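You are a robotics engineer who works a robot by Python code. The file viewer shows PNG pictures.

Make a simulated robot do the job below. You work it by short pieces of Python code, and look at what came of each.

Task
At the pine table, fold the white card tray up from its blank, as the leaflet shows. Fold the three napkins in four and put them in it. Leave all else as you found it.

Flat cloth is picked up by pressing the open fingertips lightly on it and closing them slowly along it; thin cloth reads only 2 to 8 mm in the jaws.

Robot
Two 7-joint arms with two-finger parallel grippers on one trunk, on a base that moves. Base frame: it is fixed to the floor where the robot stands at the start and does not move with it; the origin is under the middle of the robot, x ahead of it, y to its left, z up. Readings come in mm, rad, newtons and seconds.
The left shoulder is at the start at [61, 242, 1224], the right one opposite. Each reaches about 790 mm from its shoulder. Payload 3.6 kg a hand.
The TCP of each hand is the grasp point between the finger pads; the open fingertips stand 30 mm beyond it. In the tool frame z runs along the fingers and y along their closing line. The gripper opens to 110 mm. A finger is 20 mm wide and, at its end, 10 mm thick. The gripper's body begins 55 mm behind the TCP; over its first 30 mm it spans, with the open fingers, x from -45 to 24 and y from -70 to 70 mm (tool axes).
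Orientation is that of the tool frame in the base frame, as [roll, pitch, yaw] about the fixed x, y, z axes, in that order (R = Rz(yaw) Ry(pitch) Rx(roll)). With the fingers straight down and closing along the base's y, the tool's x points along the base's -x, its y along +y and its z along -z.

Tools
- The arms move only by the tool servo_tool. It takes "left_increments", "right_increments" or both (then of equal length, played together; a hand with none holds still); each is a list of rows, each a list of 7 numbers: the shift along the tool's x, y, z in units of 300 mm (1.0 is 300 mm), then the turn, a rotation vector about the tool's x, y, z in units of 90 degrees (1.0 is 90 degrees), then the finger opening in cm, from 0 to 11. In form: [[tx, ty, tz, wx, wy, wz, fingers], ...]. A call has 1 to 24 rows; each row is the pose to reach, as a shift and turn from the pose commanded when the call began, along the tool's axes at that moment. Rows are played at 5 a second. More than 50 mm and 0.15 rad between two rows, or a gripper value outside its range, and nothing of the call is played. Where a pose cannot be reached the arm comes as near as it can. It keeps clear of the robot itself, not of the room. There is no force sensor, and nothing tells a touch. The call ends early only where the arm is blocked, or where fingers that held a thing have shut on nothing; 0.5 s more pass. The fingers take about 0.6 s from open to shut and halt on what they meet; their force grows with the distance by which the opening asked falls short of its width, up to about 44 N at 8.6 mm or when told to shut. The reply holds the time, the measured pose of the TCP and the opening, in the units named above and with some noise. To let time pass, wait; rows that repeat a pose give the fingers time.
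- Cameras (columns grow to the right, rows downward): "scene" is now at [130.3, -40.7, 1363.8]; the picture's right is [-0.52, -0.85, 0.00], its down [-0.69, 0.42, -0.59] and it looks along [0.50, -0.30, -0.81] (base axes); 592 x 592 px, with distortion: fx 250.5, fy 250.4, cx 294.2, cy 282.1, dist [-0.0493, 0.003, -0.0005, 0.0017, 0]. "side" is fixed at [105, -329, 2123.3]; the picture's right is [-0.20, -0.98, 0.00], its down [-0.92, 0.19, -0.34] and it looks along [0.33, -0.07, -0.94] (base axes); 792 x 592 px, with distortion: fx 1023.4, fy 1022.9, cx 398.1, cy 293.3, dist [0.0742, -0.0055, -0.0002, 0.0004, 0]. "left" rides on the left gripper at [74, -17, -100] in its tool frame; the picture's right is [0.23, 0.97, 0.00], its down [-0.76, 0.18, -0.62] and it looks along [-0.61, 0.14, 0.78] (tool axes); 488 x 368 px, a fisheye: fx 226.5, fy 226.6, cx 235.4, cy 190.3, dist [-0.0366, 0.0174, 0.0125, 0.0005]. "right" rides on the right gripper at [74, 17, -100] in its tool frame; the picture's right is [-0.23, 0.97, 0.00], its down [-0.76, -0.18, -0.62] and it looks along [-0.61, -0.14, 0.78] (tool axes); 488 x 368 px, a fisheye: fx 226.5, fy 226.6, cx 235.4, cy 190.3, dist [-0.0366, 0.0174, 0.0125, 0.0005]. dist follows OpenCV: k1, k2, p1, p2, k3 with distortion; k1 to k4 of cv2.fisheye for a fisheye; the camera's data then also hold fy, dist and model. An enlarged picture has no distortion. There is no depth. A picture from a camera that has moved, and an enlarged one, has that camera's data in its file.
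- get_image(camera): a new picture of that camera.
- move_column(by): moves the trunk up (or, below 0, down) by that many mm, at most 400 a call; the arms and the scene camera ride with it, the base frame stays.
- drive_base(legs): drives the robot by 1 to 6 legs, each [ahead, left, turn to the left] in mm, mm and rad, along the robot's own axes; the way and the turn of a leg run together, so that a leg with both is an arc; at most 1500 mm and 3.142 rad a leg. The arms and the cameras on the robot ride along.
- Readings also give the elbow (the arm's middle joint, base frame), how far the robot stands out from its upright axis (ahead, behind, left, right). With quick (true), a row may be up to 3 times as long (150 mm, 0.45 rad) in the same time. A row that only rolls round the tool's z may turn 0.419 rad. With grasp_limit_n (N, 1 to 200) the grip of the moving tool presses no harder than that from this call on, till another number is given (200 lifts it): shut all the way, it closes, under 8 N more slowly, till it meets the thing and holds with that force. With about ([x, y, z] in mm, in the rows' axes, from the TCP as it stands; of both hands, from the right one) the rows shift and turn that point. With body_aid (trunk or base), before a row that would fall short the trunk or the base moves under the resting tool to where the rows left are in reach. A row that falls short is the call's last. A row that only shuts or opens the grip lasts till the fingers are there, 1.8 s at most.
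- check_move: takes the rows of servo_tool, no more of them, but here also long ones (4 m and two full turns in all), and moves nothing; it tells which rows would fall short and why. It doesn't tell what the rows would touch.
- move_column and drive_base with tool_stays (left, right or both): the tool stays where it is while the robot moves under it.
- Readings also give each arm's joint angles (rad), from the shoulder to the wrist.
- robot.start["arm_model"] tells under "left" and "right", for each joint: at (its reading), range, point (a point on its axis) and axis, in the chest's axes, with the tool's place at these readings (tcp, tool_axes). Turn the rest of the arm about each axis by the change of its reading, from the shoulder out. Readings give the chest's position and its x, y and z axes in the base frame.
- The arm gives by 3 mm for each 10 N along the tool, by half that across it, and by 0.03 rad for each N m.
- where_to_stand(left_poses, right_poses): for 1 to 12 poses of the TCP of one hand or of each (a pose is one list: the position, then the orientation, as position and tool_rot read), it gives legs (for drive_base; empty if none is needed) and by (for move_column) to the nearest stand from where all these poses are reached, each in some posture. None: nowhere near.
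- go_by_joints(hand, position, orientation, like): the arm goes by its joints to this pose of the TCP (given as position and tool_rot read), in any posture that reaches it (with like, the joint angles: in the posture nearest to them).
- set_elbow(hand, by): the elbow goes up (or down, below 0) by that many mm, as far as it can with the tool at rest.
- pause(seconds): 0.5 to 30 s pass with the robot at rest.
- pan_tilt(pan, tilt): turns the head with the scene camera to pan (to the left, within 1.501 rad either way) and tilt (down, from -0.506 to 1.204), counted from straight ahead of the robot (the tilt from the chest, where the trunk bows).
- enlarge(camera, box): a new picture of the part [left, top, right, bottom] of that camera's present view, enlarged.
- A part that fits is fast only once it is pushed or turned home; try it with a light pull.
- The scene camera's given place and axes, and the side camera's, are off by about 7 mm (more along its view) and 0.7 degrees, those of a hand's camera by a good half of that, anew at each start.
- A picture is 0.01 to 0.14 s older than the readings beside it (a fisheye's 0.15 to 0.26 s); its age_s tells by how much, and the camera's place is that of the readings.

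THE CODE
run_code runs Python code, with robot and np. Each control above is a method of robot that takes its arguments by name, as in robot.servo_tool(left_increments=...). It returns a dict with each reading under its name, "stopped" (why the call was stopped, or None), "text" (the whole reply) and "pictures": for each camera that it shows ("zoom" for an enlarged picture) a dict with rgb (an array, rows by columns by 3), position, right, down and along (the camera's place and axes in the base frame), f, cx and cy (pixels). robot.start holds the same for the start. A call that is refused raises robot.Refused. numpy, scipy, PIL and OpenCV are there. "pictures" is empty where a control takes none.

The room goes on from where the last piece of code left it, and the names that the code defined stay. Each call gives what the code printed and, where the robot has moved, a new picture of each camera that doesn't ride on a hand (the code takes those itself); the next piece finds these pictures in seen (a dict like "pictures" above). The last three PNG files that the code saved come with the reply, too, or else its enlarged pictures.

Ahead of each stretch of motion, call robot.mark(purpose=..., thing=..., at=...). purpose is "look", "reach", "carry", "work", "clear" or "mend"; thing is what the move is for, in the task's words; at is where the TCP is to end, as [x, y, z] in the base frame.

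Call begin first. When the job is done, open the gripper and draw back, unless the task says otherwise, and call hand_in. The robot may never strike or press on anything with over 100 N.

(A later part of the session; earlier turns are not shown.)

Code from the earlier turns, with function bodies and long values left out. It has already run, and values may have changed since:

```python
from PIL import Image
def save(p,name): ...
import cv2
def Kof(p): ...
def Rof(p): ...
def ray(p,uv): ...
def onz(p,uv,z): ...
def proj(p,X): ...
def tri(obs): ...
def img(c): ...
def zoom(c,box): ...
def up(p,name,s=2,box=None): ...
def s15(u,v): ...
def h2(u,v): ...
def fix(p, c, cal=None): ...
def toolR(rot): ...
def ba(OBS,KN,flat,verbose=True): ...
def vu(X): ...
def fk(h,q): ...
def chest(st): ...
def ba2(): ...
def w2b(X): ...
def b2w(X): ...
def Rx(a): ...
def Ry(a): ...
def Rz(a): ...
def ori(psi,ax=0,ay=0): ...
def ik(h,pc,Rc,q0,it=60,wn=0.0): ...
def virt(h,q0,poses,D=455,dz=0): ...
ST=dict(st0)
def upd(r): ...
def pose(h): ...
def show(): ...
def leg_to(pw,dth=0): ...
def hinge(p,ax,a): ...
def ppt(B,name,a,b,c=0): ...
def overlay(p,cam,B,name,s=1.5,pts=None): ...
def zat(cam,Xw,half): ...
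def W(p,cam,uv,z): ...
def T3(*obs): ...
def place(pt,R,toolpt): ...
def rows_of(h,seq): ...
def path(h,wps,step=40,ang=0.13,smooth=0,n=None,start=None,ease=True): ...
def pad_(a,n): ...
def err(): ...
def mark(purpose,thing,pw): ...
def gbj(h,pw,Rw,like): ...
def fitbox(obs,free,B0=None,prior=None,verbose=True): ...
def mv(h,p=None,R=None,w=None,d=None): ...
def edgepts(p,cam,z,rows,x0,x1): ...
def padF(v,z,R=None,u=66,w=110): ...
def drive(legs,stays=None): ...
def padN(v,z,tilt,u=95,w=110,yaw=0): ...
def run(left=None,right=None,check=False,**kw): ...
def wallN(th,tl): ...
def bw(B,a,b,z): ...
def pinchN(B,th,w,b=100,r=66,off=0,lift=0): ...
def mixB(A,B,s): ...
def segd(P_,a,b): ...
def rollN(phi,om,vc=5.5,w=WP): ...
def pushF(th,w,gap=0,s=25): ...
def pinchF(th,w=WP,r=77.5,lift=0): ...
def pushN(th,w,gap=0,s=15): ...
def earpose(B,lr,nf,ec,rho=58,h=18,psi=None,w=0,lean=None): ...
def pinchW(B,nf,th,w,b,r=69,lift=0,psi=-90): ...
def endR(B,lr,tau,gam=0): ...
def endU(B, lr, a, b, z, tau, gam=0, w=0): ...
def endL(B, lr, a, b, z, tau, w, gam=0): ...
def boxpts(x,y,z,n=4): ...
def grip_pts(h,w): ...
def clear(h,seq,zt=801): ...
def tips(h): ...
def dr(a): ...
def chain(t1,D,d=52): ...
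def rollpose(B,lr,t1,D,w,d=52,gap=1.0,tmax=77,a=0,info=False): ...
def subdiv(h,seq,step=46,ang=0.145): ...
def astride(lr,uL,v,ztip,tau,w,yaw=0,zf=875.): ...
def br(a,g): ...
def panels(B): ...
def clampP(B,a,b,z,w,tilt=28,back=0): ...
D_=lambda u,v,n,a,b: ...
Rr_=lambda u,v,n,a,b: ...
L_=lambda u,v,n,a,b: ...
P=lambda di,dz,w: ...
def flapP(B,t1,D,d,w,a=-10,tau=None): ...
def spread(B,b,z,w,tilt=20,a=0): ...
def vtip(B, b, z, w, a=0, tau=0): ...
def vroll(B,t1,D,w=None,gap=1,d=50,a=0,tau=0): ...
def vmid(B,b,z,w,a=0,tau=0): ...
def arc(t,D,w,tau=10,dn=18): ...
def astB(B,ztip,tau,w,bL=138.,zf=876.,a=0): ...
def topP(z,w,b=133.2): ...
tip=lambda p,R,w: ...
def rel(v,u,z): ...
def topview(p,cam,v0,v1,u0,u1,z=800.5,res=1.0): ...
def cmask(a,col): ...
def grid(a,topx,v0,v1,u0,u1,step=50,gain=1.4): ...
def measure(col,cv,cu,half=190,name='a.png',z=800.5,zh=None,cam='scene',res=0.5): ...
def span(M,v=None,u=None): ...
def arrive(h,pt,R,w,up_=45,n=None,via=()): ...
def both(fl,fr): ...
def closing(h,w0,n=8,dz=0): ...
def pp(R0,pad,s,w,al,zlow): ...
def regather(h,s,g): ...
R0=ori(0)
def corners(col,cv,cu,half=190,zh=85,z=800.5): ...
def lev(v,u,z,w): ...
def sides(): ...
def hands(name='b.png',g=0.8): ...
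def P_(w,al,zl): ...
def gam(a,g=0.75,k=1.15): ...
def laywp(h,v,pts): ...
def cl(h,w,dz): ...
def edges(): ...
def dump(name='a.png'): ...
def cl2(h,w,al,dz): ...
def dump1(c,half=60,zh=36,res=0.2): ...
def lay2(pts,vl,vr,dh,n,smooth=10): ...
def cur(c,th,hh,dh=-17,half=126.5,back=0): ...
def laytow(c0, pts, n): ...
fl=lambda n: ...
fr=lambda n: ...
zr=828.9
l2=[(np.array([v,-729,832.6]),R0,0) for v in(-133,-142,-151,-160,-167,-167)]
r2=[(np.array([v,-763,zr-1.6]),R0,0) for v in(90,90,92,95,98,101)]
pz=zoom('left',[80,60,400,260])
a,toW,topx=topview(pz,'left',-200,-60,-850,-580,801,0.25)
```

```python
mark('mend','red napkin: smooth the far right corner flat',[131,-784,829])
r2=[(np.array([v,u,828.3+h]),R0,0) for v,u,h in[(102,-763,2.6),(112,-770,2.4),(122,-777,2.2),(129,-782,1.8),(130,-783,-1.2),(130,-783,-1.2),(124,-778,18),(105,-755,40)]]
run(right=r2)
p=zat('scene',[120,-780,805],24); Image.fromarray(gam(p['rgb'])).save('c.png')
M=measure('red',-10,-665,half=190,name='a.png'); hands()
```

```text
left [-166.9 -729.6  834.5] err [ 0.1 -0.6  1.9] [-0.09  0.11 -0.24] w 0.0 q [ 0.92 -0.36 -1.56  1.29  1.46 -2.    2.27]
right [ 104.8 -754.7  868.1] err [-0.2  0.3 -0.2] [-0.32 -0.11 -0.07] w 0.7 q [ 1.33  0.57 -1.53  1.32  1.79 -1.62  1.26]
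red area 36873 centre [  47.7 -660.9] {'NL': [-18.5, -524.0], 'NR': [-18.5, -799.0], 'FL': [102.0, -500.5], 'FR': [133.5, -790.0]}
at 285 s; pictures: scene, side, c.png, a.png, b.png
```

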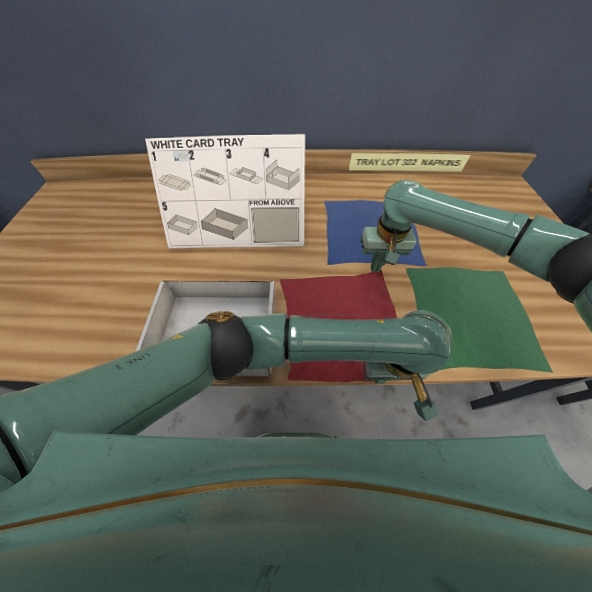

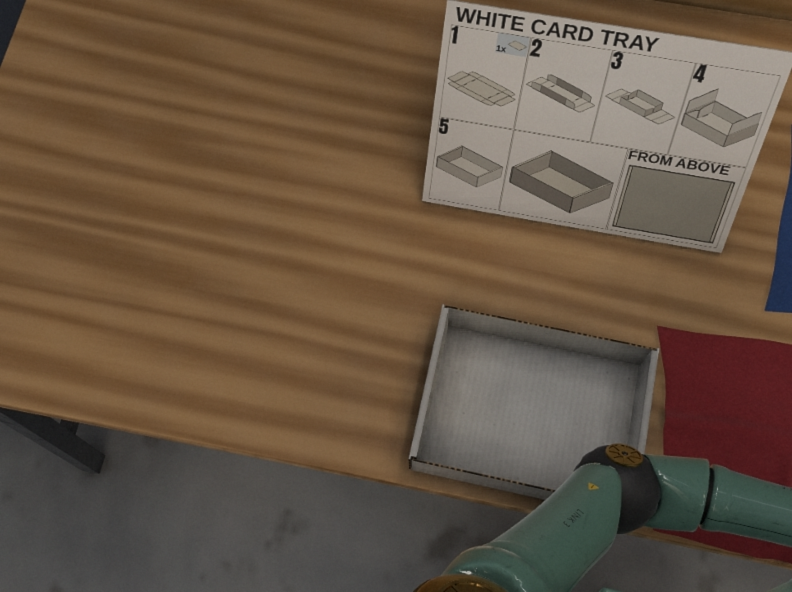

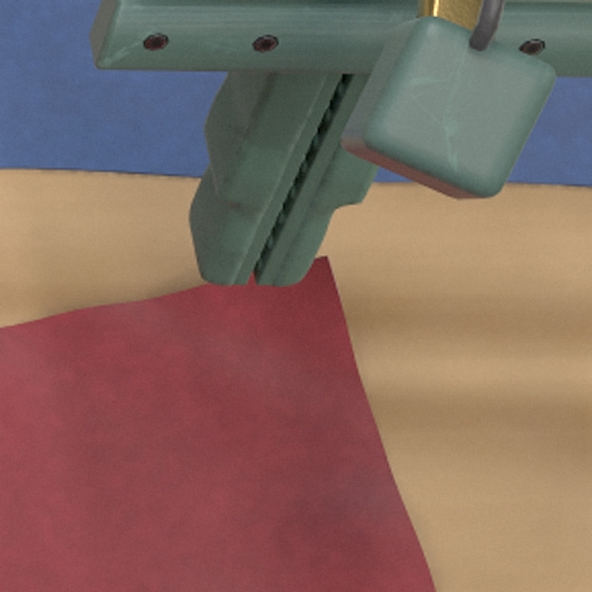

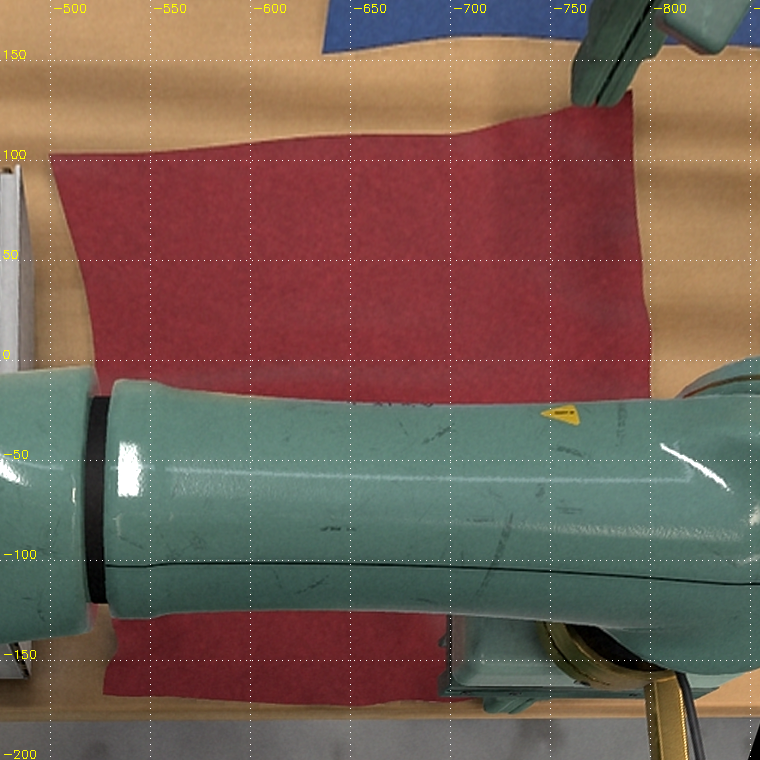

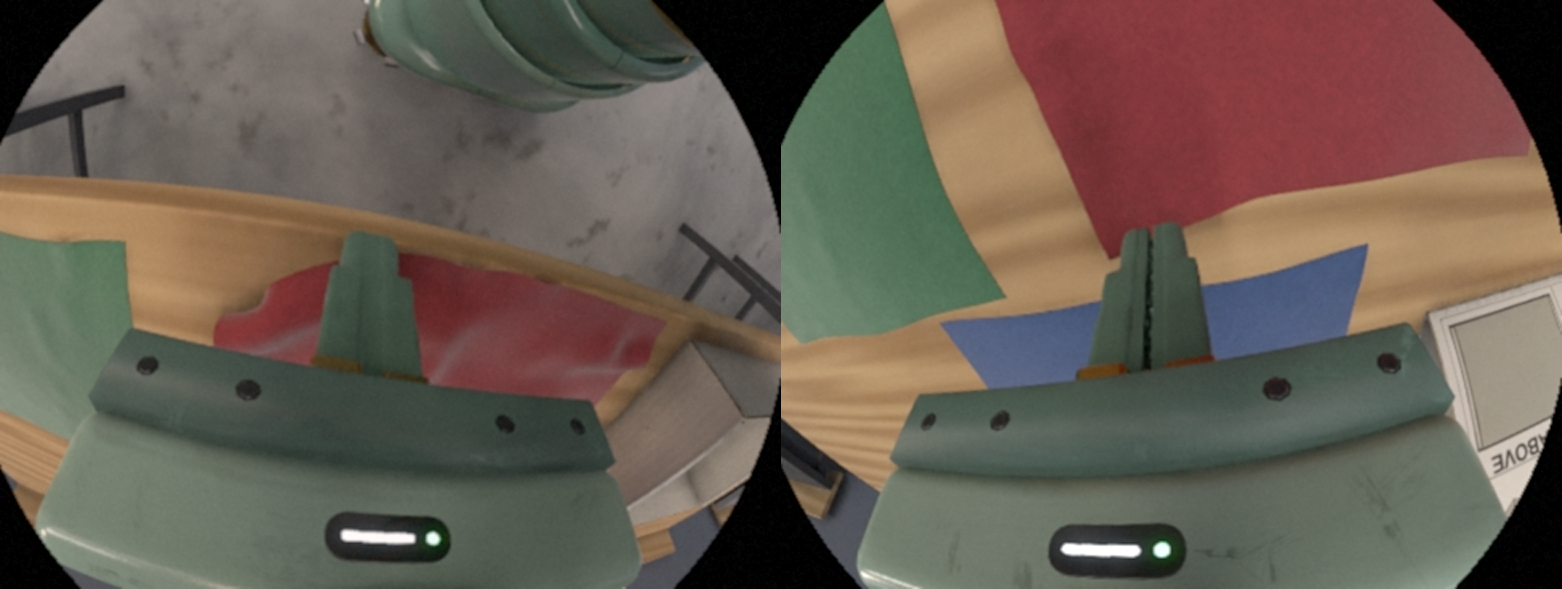

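```python
pz=zoom('left',[120,150,210,230]); Image.fromarray(cv2.resize(gam(pz['rgb'],0.6),None,fx=1.8,fy=1.8)).save('b.png'); print(pz['rgb'].shape)
```

```text
(488, 488, 3)
at 285 s; pictures: b.png
```

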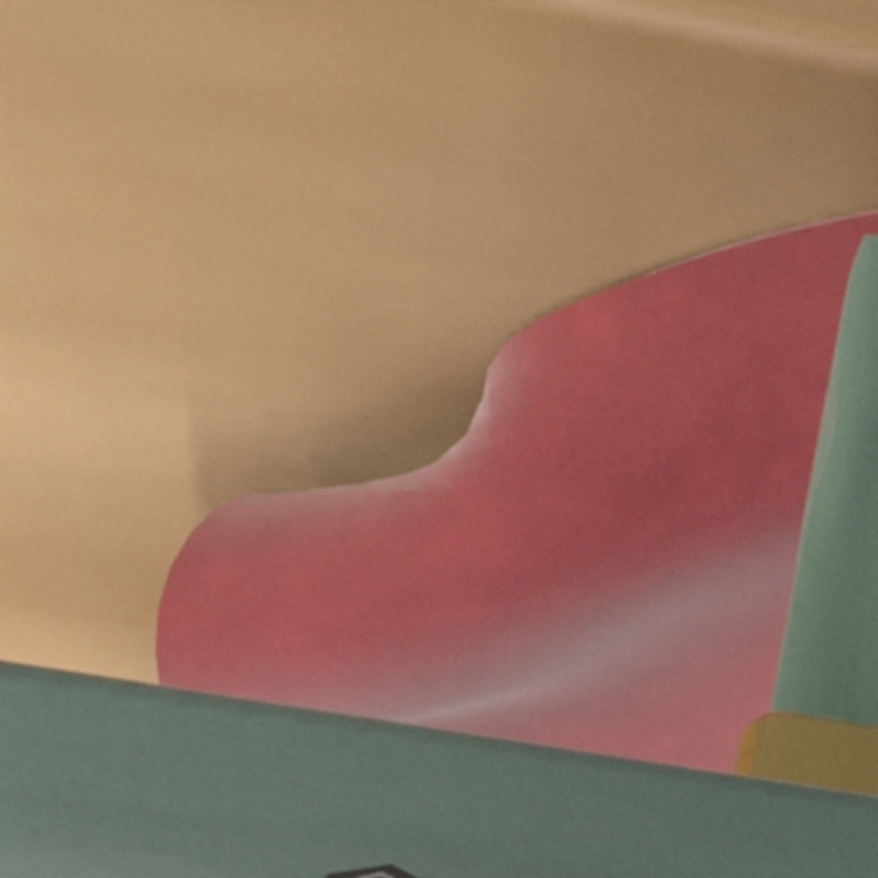

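```python
mark('mend','red napkin: slide its tucked corner over the table edge',[-80,-740,830])
l2=[(np.array(p,float),R0,0) for p in[(-160,-728,848),(-125,-722,858),(-90,-714,856),(-76,-712,842),(-76,-712,833.0)]]
r2=[(np.array(p,float),R0,0) for p in[(102,-756,860),(100,-757,850),(98,-758,842),(98,-758,834),(98,-758,826.8)]]
for d in(10,26,44,62,78,91):
    l2.append((np.array([-76-d,-712,833.0]),R0,0)); r2.append((np.array([98-d,-758,826.8]),R0,0))
run(left=l2,right=r2)
pz=zoom('left',[60,40,400,260]); Image.fromarray(cv2.resize(gam(pz['rgb'],0.65),None,fx=2,fy=2)).save('b.png')
M=measure('red',-80,-665,half=190,name='a.png')
```

```text
left [-166.4 -712.5  834.3] err [ 0.6 -0.5  1.3] [-0.09  0.   -0.24] w 0.0 q [ 0.91 -0.3  -1.56  1.37  1.47 -2.03  2.31]
right [   7.5 -757.5  827.8] err [0.5 0.5 1. ] [-0.09 -0.17  0.05] w 0.7 q [ 1.23  0.75 -1.62  1.72  1.61 -1.51  1.48]
red area 12454 centre [-162.  -623.8] {'NL': [-192.5, -527.0], 'NR': [-192.5, -775.5], 'FL': [-127.0, -523.0], 'FR': [-170.0, -773.5]}
at 288 s; pictures: scene, side, b.png, a.png
```

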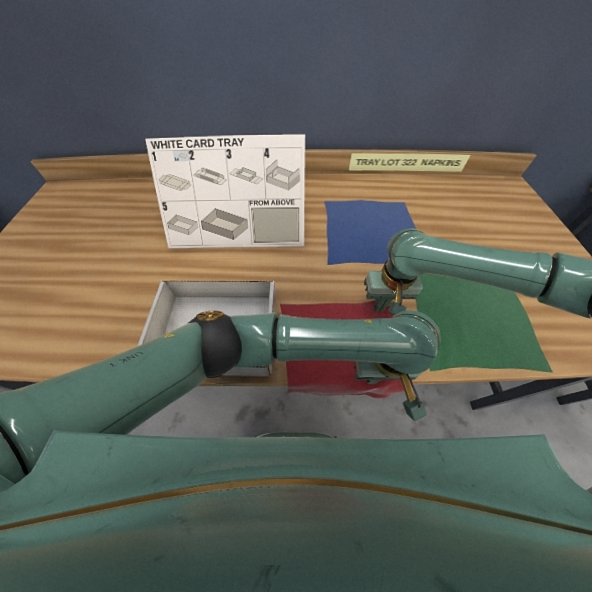

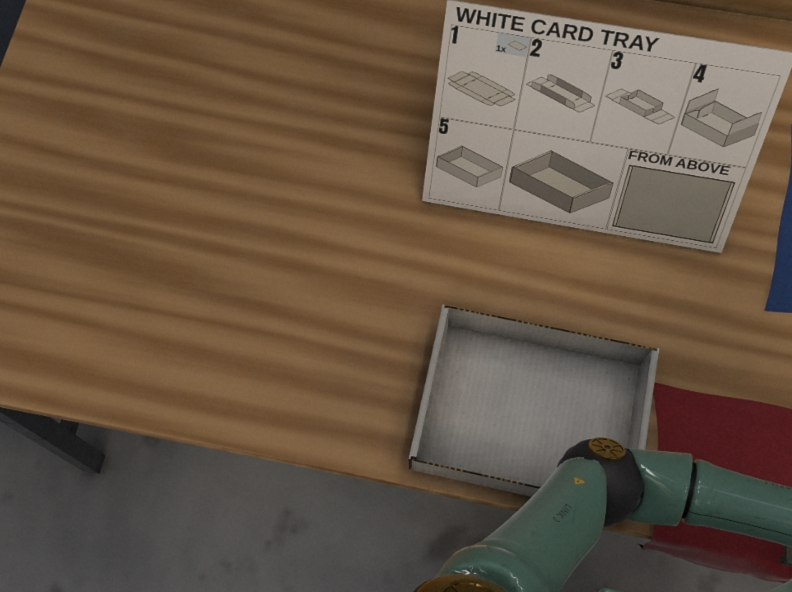

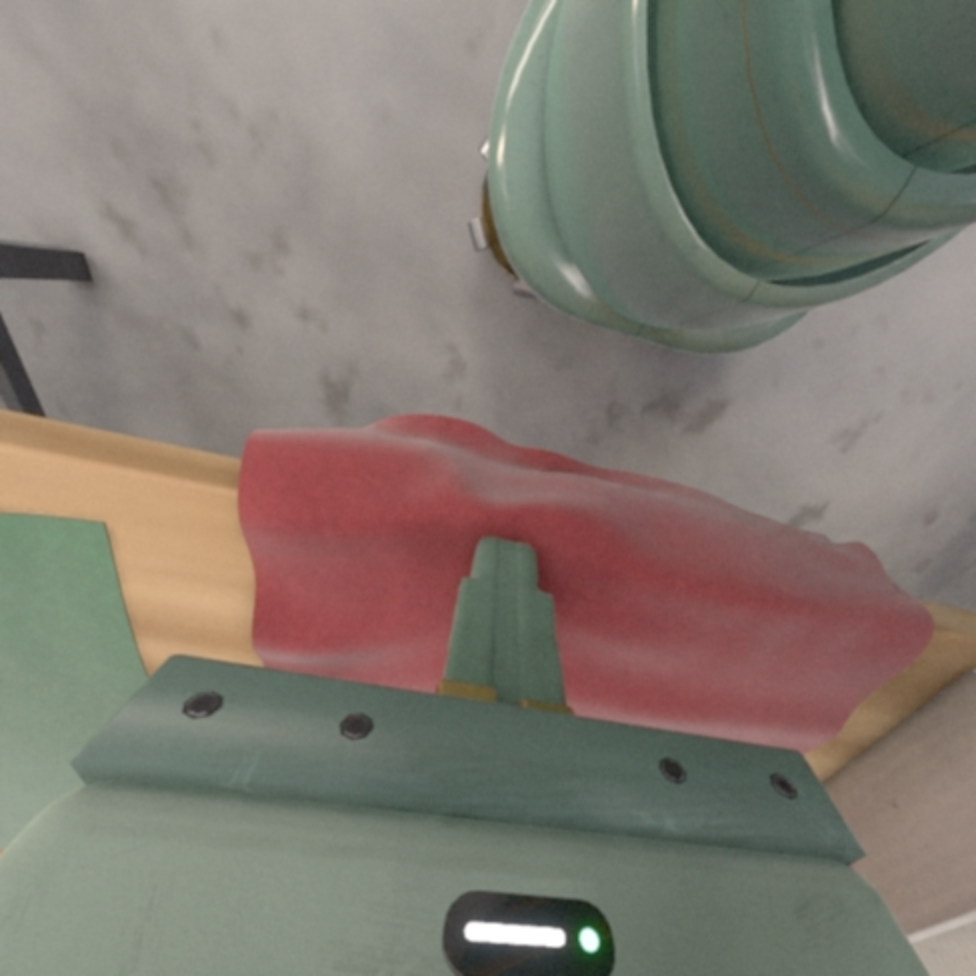

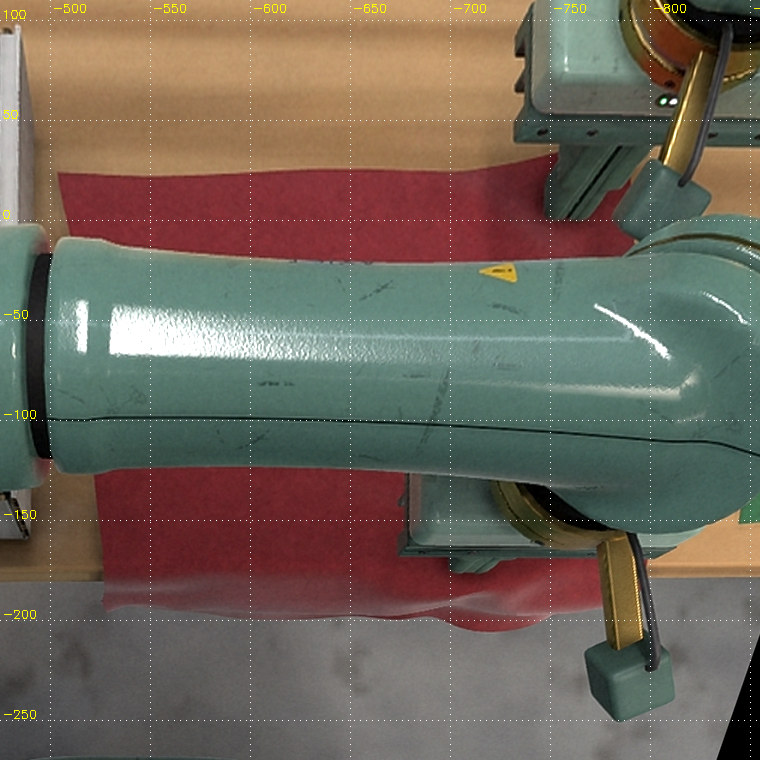

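```python
mark('mend','red napkin: slide it back onto the table',[25,-735,830])
l2=[];r2=[]
for d in(8,20,34,49,64,79,93,104):
    l2.append((np.array([-167+d,-712,832.8]),R0,0)); r2.append((np.array([7+d,-758,826.4]),R0,0))
run(left=l2,right=r2)
pz=zoom('left',[60,0,400,260]); Image.fromarray(cv2.resize(gam(pz['rgb'],0.65),None,fx=2,fy=2)).save('b.png')
M=measure('red',-10,-665,half=190,name='a.png')
```

```text
left [ -63.9 -711.6  834.7] err [-0.9  0.4  1.9] [-0.09  0.29 -0.24] w 0.0 q [ 1.01 -0.35 -1.41  1.02  1.43 -1.88  1.92]
right [ 110.2 -756.7  828.5] err [-0.8  1.3  2.1] [-0.21  0.11  0.05] w 0.7 q [ 1.27  0.51 -1.54  1.19  1.74 -1.53  1.16]
red area 31523 centre [ -96.9 -648. ] {'NL': [-176.0, -540.5], 'NR': [-139.5, -801.5], 'FL': [-42.0, -530.5], 'FR': [-49.0, -775.5]}
at 290 s; pictures: scene, side, b.png, a.png
```

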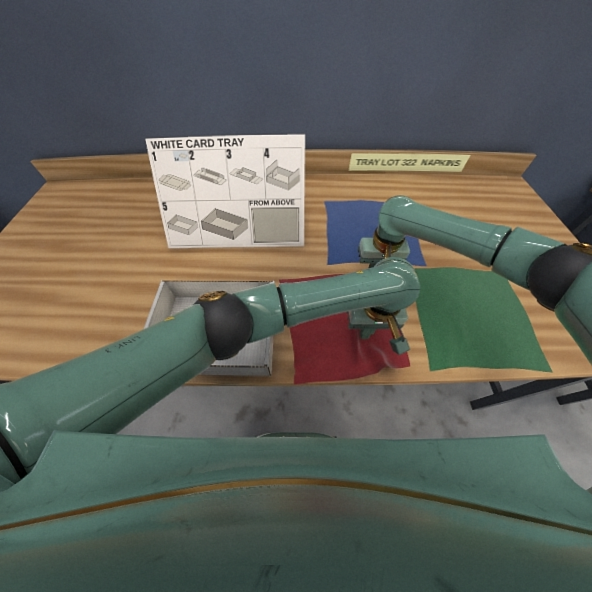

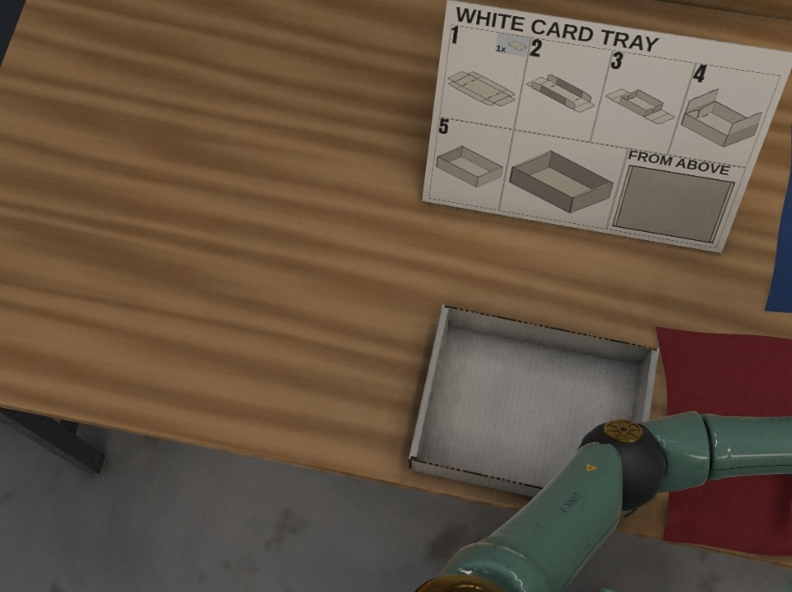

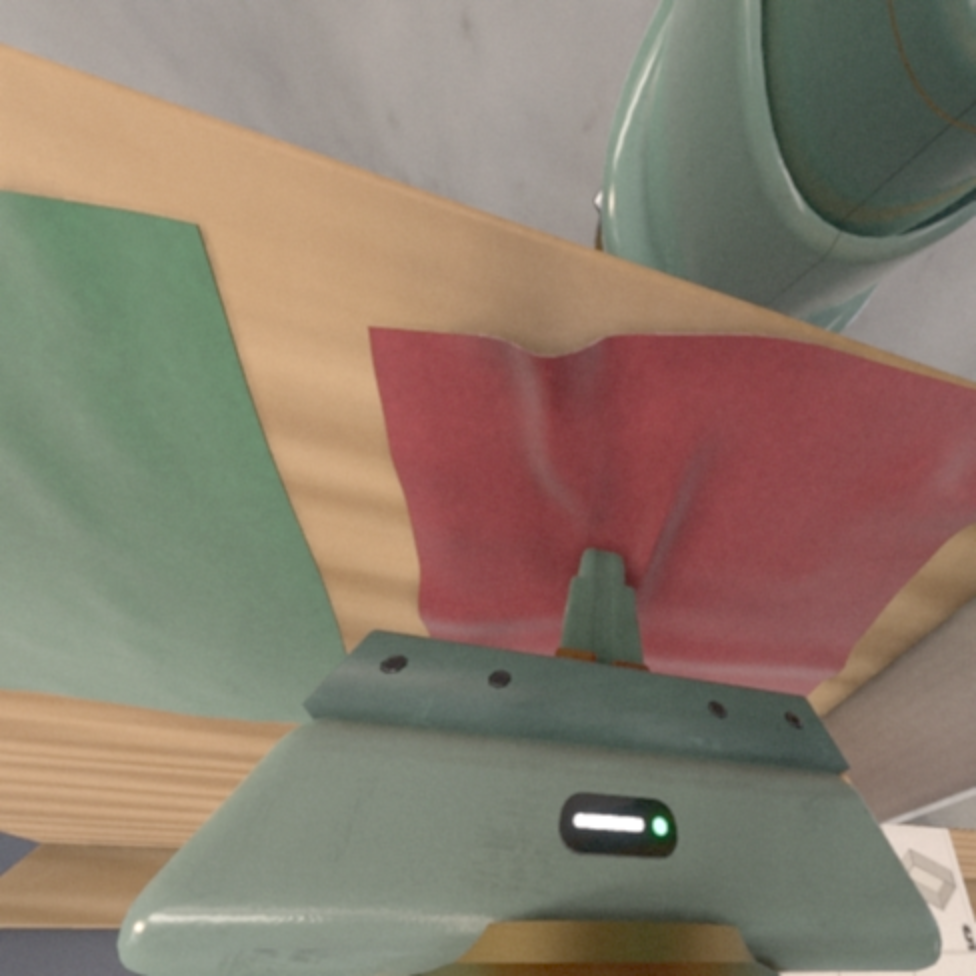

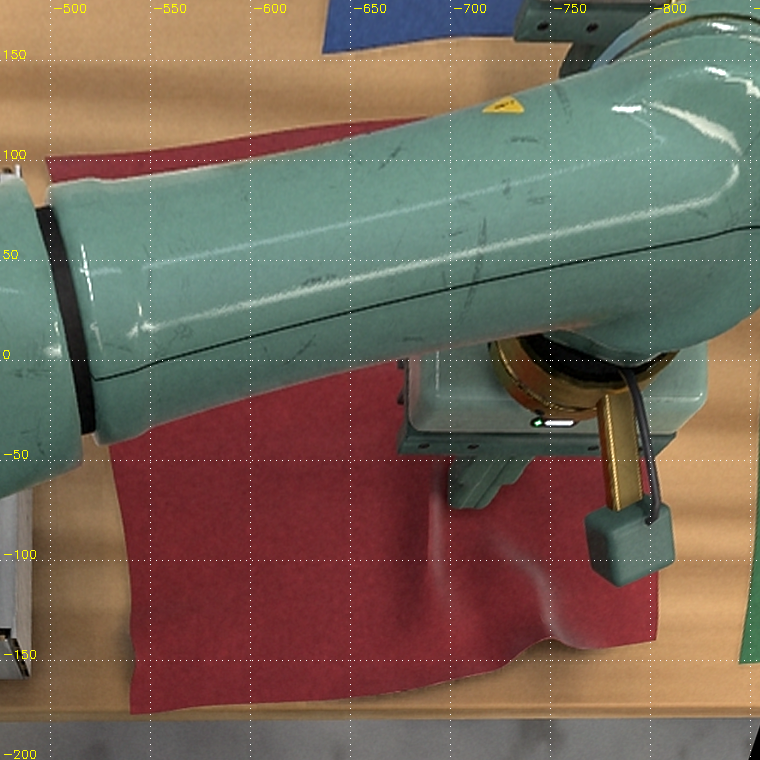

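```python
mark('reach','red napkin: the two ends of its middle line',[-20,-665,840])
RL=ori(7); RR=ori(8)
l2=path('left',[(np.array([-68,-710,862.]),R0,12),(np.array([-135,-686,866.]),RL,46),(np.array([-143,-684,852.]),RL,46)],n=6,smooth=12)
r2=path('right',[(np.array([108,-752,856.]),R0,12),(np.array([99,-655,860.]),RR,46),(np.array([98,-644,846.]),RR,46)],n=6,smooth=12)
l2=[(p,R,max(w,12)) for p,R,w in l2]; r2=[(p,R,max(w,12)) for p,R,w in r2]
l2[0]=(l2[0][0],l2[0][1],0); r2[0]=(r2[0][0],r2[0][1],0)
run(left=l2,right=r2)
cs=sides(); M=measure('red',-10,-665,half=190,name='a.png'); hands()
pz=zoom('left',[40,20,440,260]); a,toW,topx=topview(pz,'left',-200,-80,-830,-520,801,0.3)
Image.fromarray(grid(gam(a,0.65),topx,-200,-80,-830,-520)).save('c.png')
```

```text
left [-142.9 -683.4  852.4] err [0.1 0.6 0.4] [-0.08 -0.12 -0.08] w 44.9 q [ 0.96 -0.2  -1.51  1.49  1.55 -2.09  2.45]
right [  98.7 -643.   846. ] err [0.7 1.  0. ] [-0.22  0.09 -0.39] w 44.2 q [ 1.3   0.29 -1.56  1.18  1.74 -1.61  1.27]
{'NL': [-176.5, -540.5], 'NR': [-132.5, -811.5], 'FL': [100.5, -498.5], 'FR': [145.0, -788.0]}
red area 23385 centre [  76.9 -656.5] {'NL': [32.5, -519.5], 'NR': [61.0, -797.0], 'FL': [100.5, -499.0], 'FR': [145.0, -788.0]}
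at 292 s; pictures: scene, side, a.png, b.png, c.png
```

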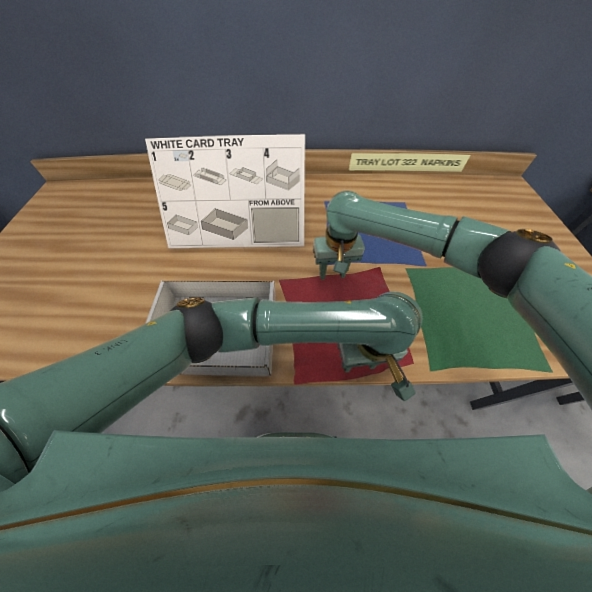

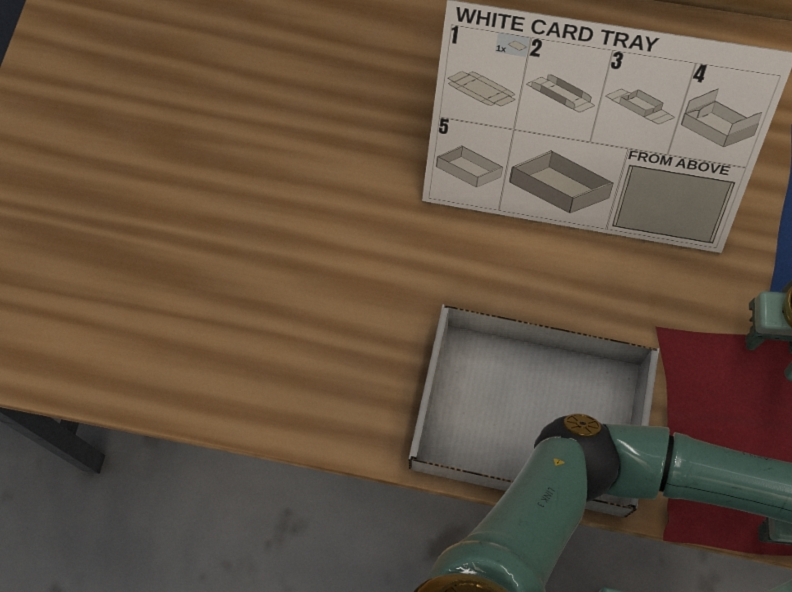

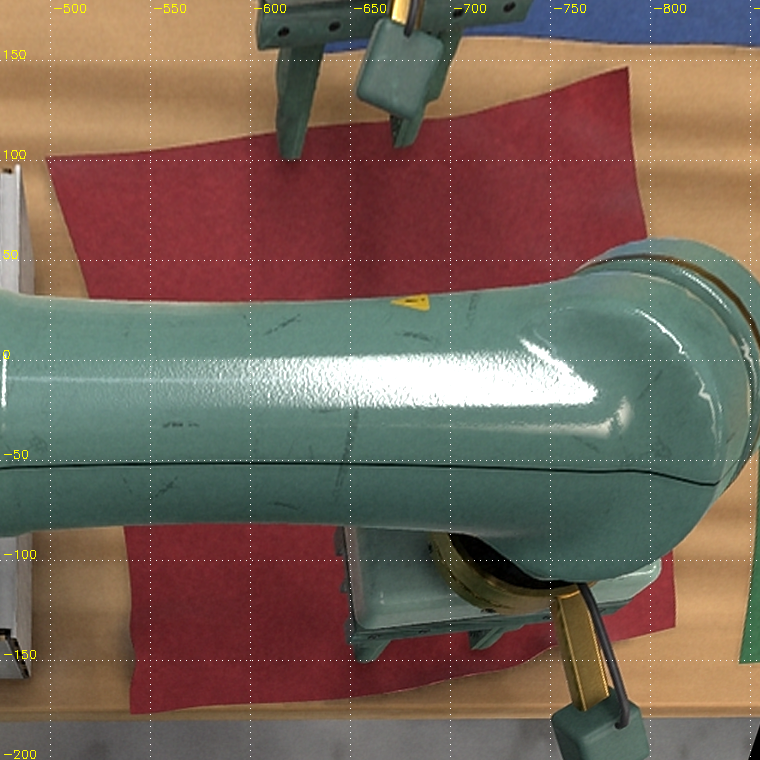

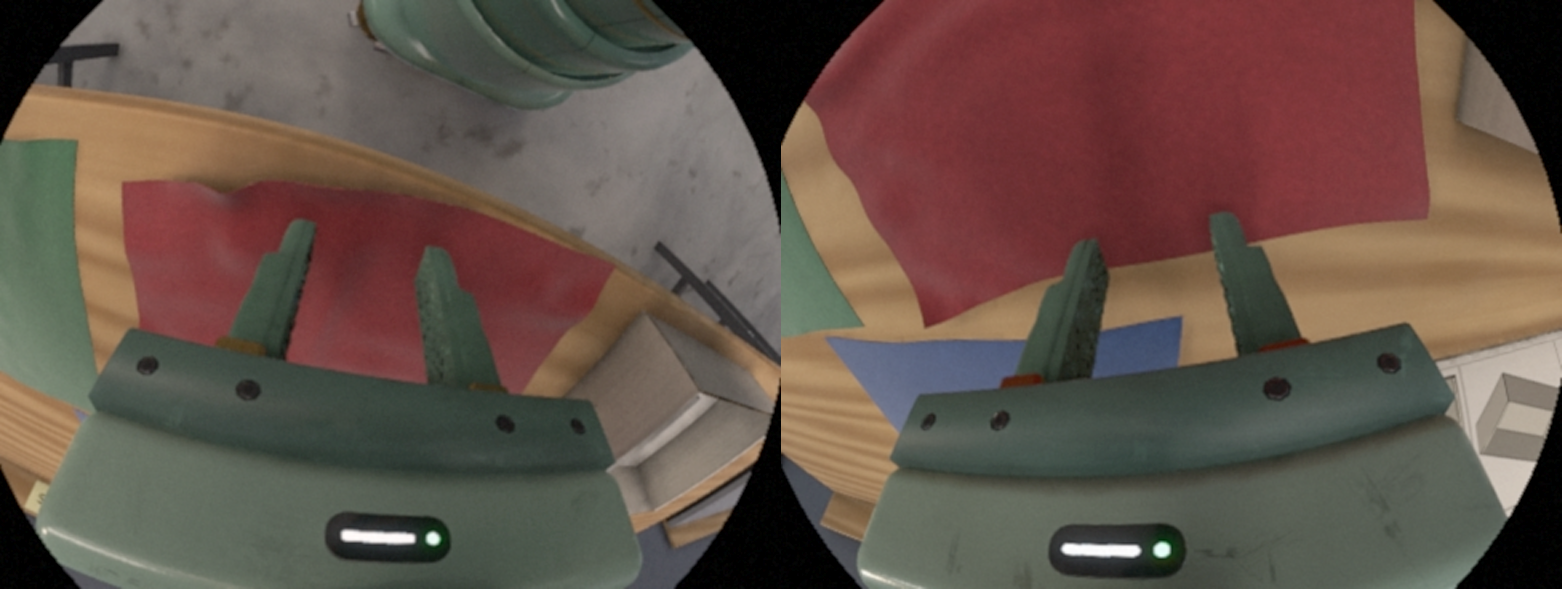

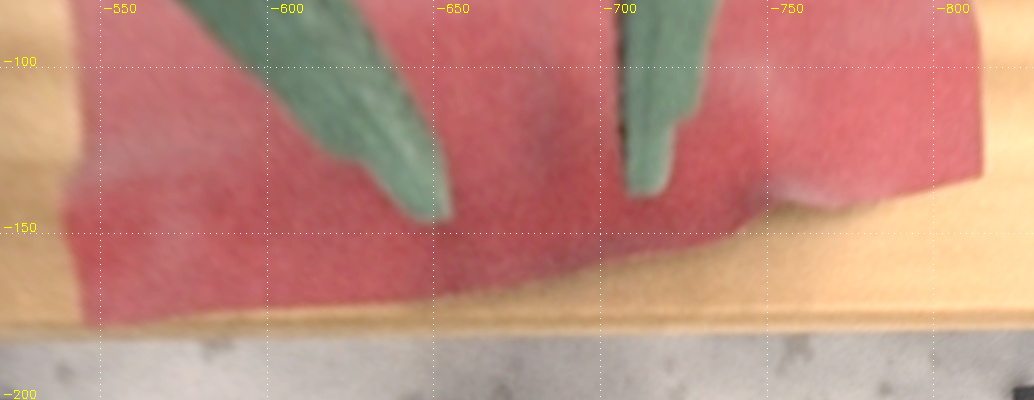

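```python
def ctr(R,c,w,al,zc):
    """tool tilted by al about its x, fingertips' midpoint at c, height zc"""
    p,Rt,_=pp(R,c,+1,0.0,al,0); return (place(np.r_[c[:2],zc],Rt,[0,0,30]),Rt,w)
mark('work','red napkin: pinch up its middle line',[-24,-662,830])
cL=(-143.5,-678.7); cR=(95.7,-644.5)
l2=[ctr(RL,cL,46,0.5,804.4+d) for d in(7,1,-2.6)]; r2=[ctr(RR,cR,46,-1.1,799.3+d) for d in(7,1,-2.4)]
run(left=l2,right=r2,grasp_limit_n=7.5)
c0=sides()
run(left=[mv('left',w=w) for w in(41,36,32)],right=[mv('right',w=w) for w in(41,36,32)])
c1=sides(); print({k:(c1[k]-c0[k]).tolist() for k in c0}); hands()
```

```text
left [-143.6 -678.9  834.7] err [-0.2  0.   2.9] [-0.39 -0.16 -0.14] w 44.9 q [ 0.93 -0.19 -1.52  1.46  1.5  -2.04  2.41]
right [  96.1 -643.4  828.9] err [0.5 0.6 2. ] [0.2  0.03 0.13] w 43.6 q [ 1.27  0.27 -1.57  1.15  1.7  -1.58  1.24]
{'NL': [-176.0, -540.5], 'NR': [-132.5, -811.5], 'FL': [101.0, -499.0], 'FR': [146.0, -786.0]}
left [-143.9 -679.   834.7] err [-0.5 -0.   2.9] [-0.26 -0.26 -0.25] w 30.4 q [ 0.93 -0.19 -1.53  1.47  1.5  -2.04  2.41]
right [  96.1 -642.9  828.9] err [0.5 1.  2. ] [-0.04 -0.29 -0.05] w 32.0 q [ 1.28  0.27 -1.57  1.15  1.7  -1.58  1.25]
{'NL': [-175.5, -541.5], 'NR': [-135.0, -808.0], 'FL': [106.0, -505.5], 'FR': [147.5, -780.0]}
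{'NL': [0.5, -1.0], 'NR': [-2.5, 3.5], 'FL': [5.0, -6.5], 'FR': [1.5, 6.0]}
at 295 s; pictures: scene, side, b.png
```

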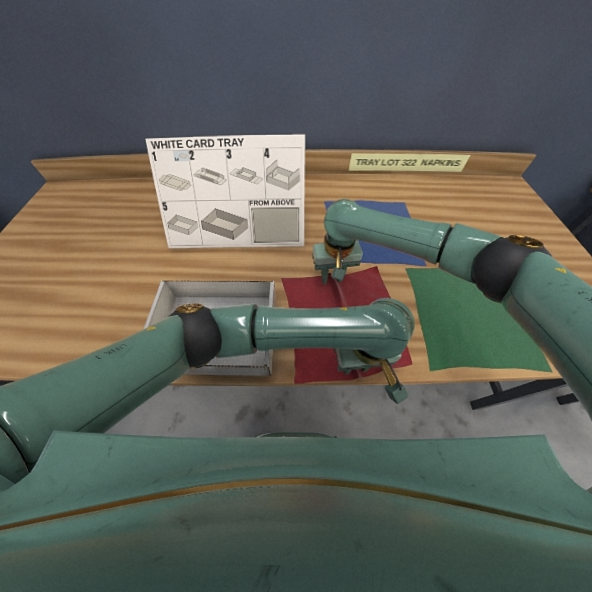

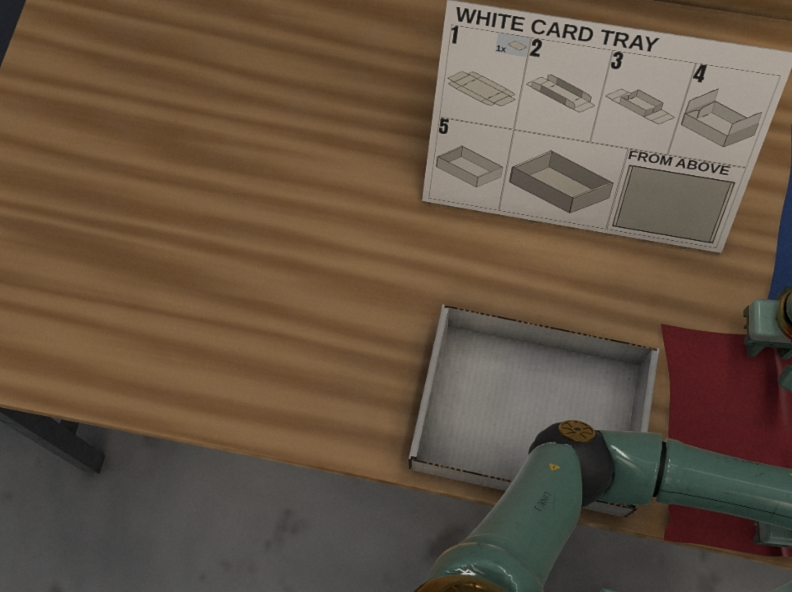

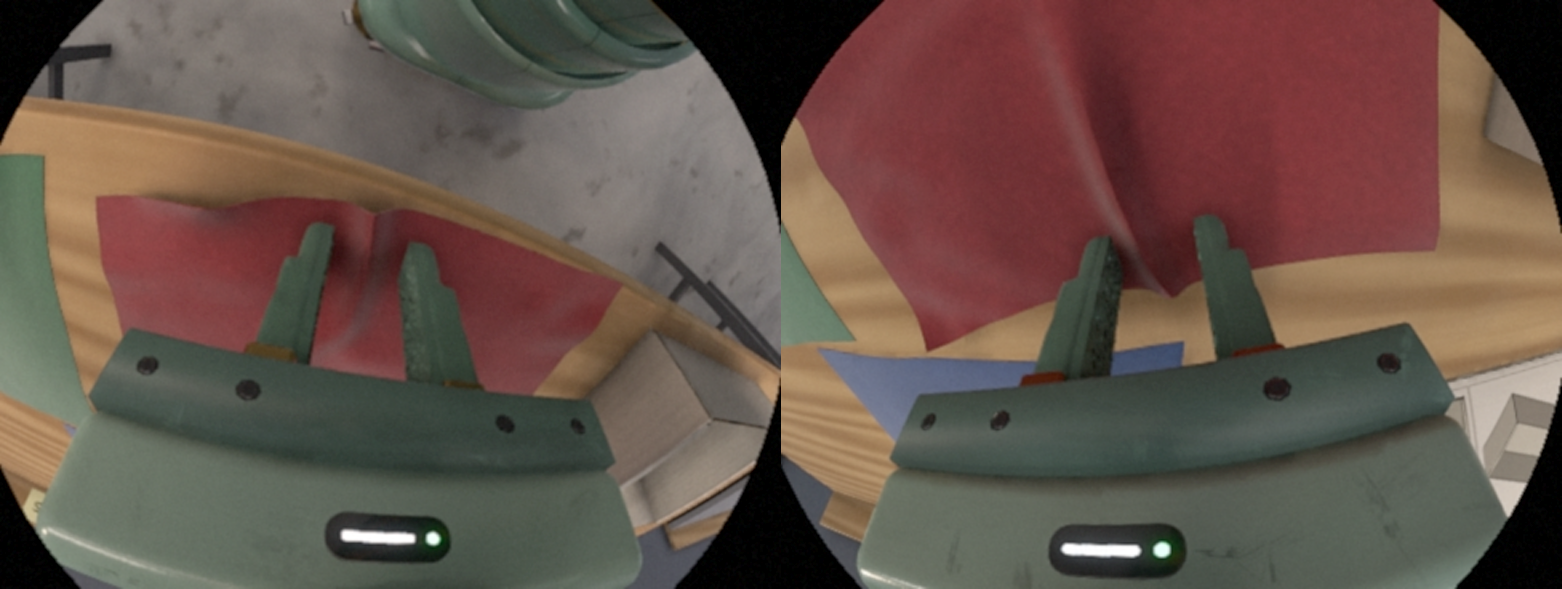

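```python
l2=[ctr(RL,cL,w,0.1,804.4-2.6) for w in(26,21,17)]
run(left=l2,right=[mv('right',w=w) for w in(26,21,17)])
c2=sides(); print({k:(c2[k]-c1[k]).tolist() for k in c0}); hands()
```

```text
left [-144.  -678.7  834.5] err [-0.5  0.1  2.7] [-0.4  -0.16 -0.08] w 16.5 q [ 0.93 -0.18 -1.52  1.47  1.49 -2.04  2.41]
right [  95.8 -642.8  829. ] err [0.2 1.1 2.1] [-0.02 -0.41  0.18] w 17.2 q [ 1.28  0.27 -1.57  1.16  1.7  -1.58  1.25]
{'NL': [-174.5, -548.0], 'NR': [-136.0, -802.0], 'FL': [107.0, -512.5], 'FR': [147.0, -772.0]}
{'NL': [1.0, -6.5], 'NR': [-1.0, 6.0], 'FL': [1.0, -7.0], 'FR': [-0.5, 8.0]}
at 296 s; pictures: scene, side, b.png
```

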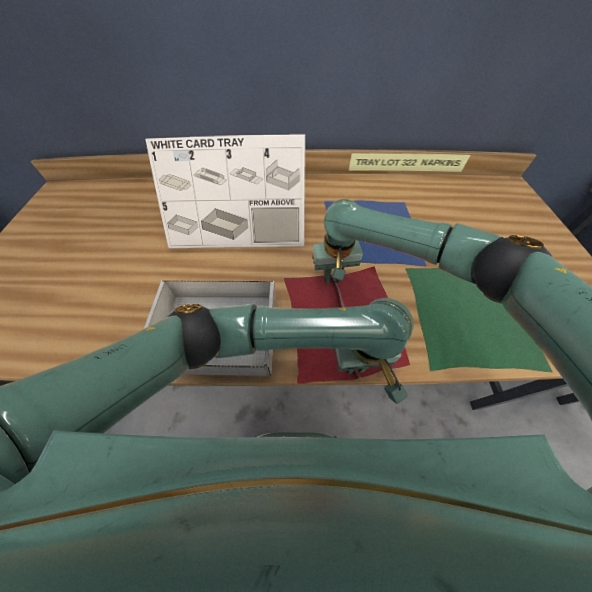

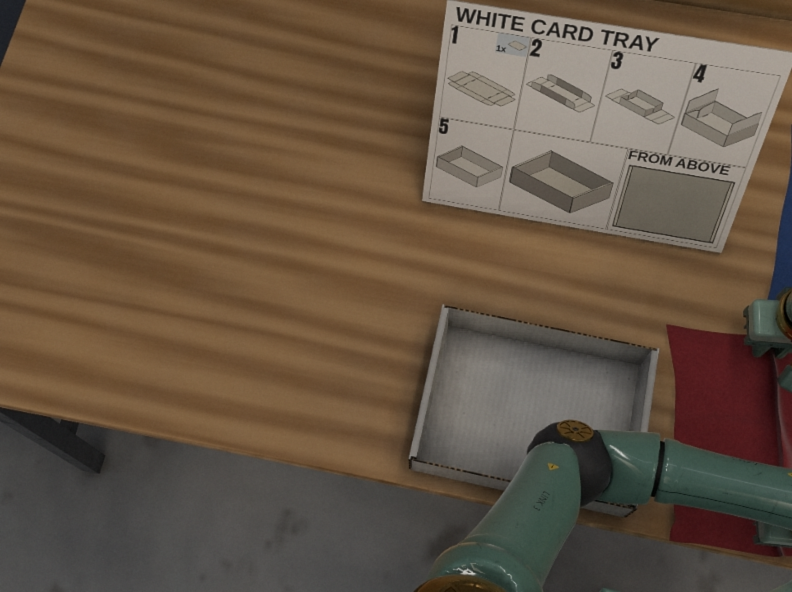

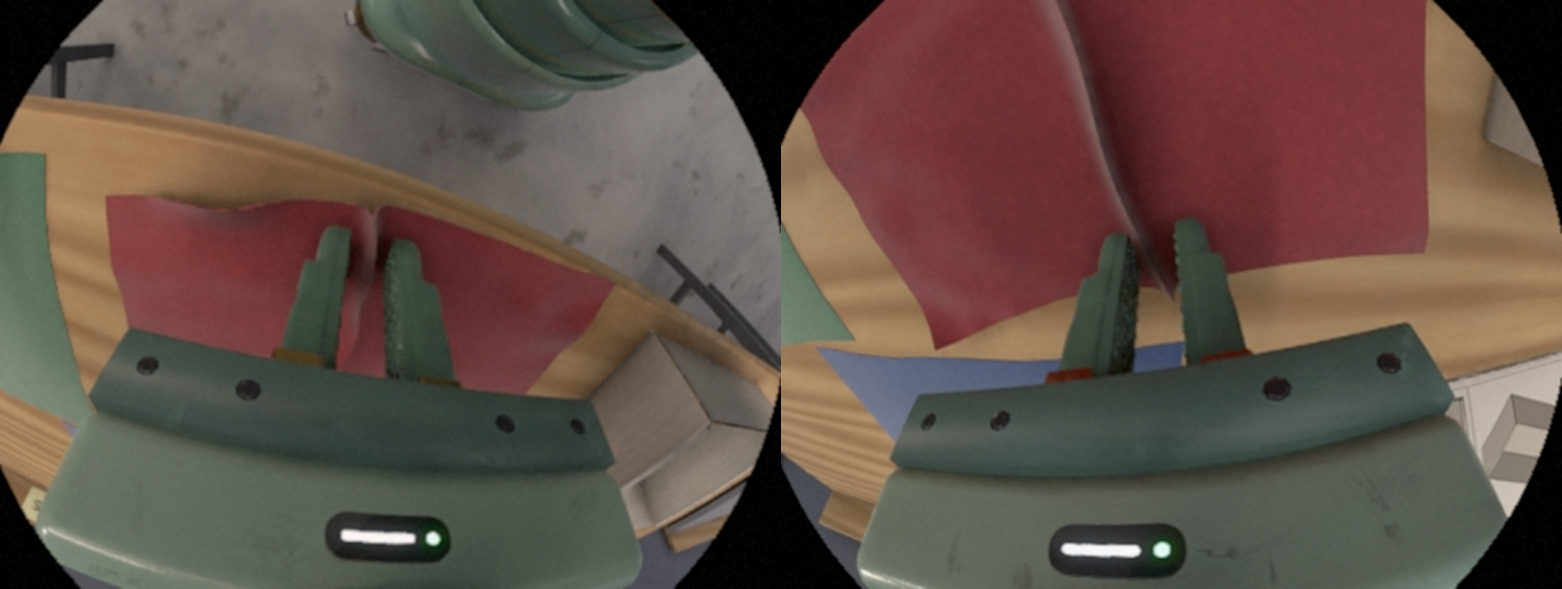

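```python
run(left=[mv('left',w=w) for w in(10,0)],right=[mv('right',w=w) for w in(10,0)],grasp_limit_n=30)
c3=sides(); print({k:(c3[k]-c0[k]).tolist() for k in c0})
assert ST['left_gripper_width']>1.2 and ST['right_gripper_width']>1.2
mark('work','red napkin: lift by its middle line so that it hangs in half',[-10,-712,990])
sl=path('left',[(np.array([-141,-683,900.]),ori(5),0),(np.array([-131,-714,992.]),R0,0)],n=7,smooth=25)
sr=path('right',[(np.array([100,-660,895.]),ori(5),0),(np.array([111.5,-712,987.]),R0,0)],n=7,smooth=25)
run(left=sl,right=sr)
p=zat('scene',[-60,-712,900],80); Image.fromarray(gam(p['rgb'])).save('a.png'); hands()
```

```text
left [-144.1 -678.8  834.5] err [-0.6 -0.1  2.7] [-0.42 -0.05 -0.25] w 2.0 q [ 0.93 -0.18 -1.52  1.47  1.49 -2.04  2.4 ]
right [  96.4 -643.2  828.8] err [0.7 0.7 1.9] [ 0.21 -0.03 -0.28] w 2.0 q [ 1.27  0.27 -1.57  1.15  1.7  -1.58  1.25]
{'NL': [-174.5, -552.0], 'NR': [-137.5, -795.5], 'FL': [108.0, -516.5], 'FR': [145.0, -765.0]}
{'NL': [1.5, -11.5], 'NR': [-5.0, 16.0], 'FL': [7.0, -17.5], 'FR': [-1.0, 21.0]}
left [-131.2 -713.4  992.5] err [-0.2  0.6  0.5] [-0.02 -0.    0.16] w 2.0 q [ 1.31 -0.33 -1.4   1.5   2.02 -2.3   2.59]
right [ 111.5 -712.   987.2] err [-0.   0.   0.2] [ 0.32  0.11 -0.13] w 2.0 q [ 1.58  0.52 -1.54  1.4   2.07 -1.85  1.47]
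at 301 s; pictures: scene, side, a.png, b.png
```

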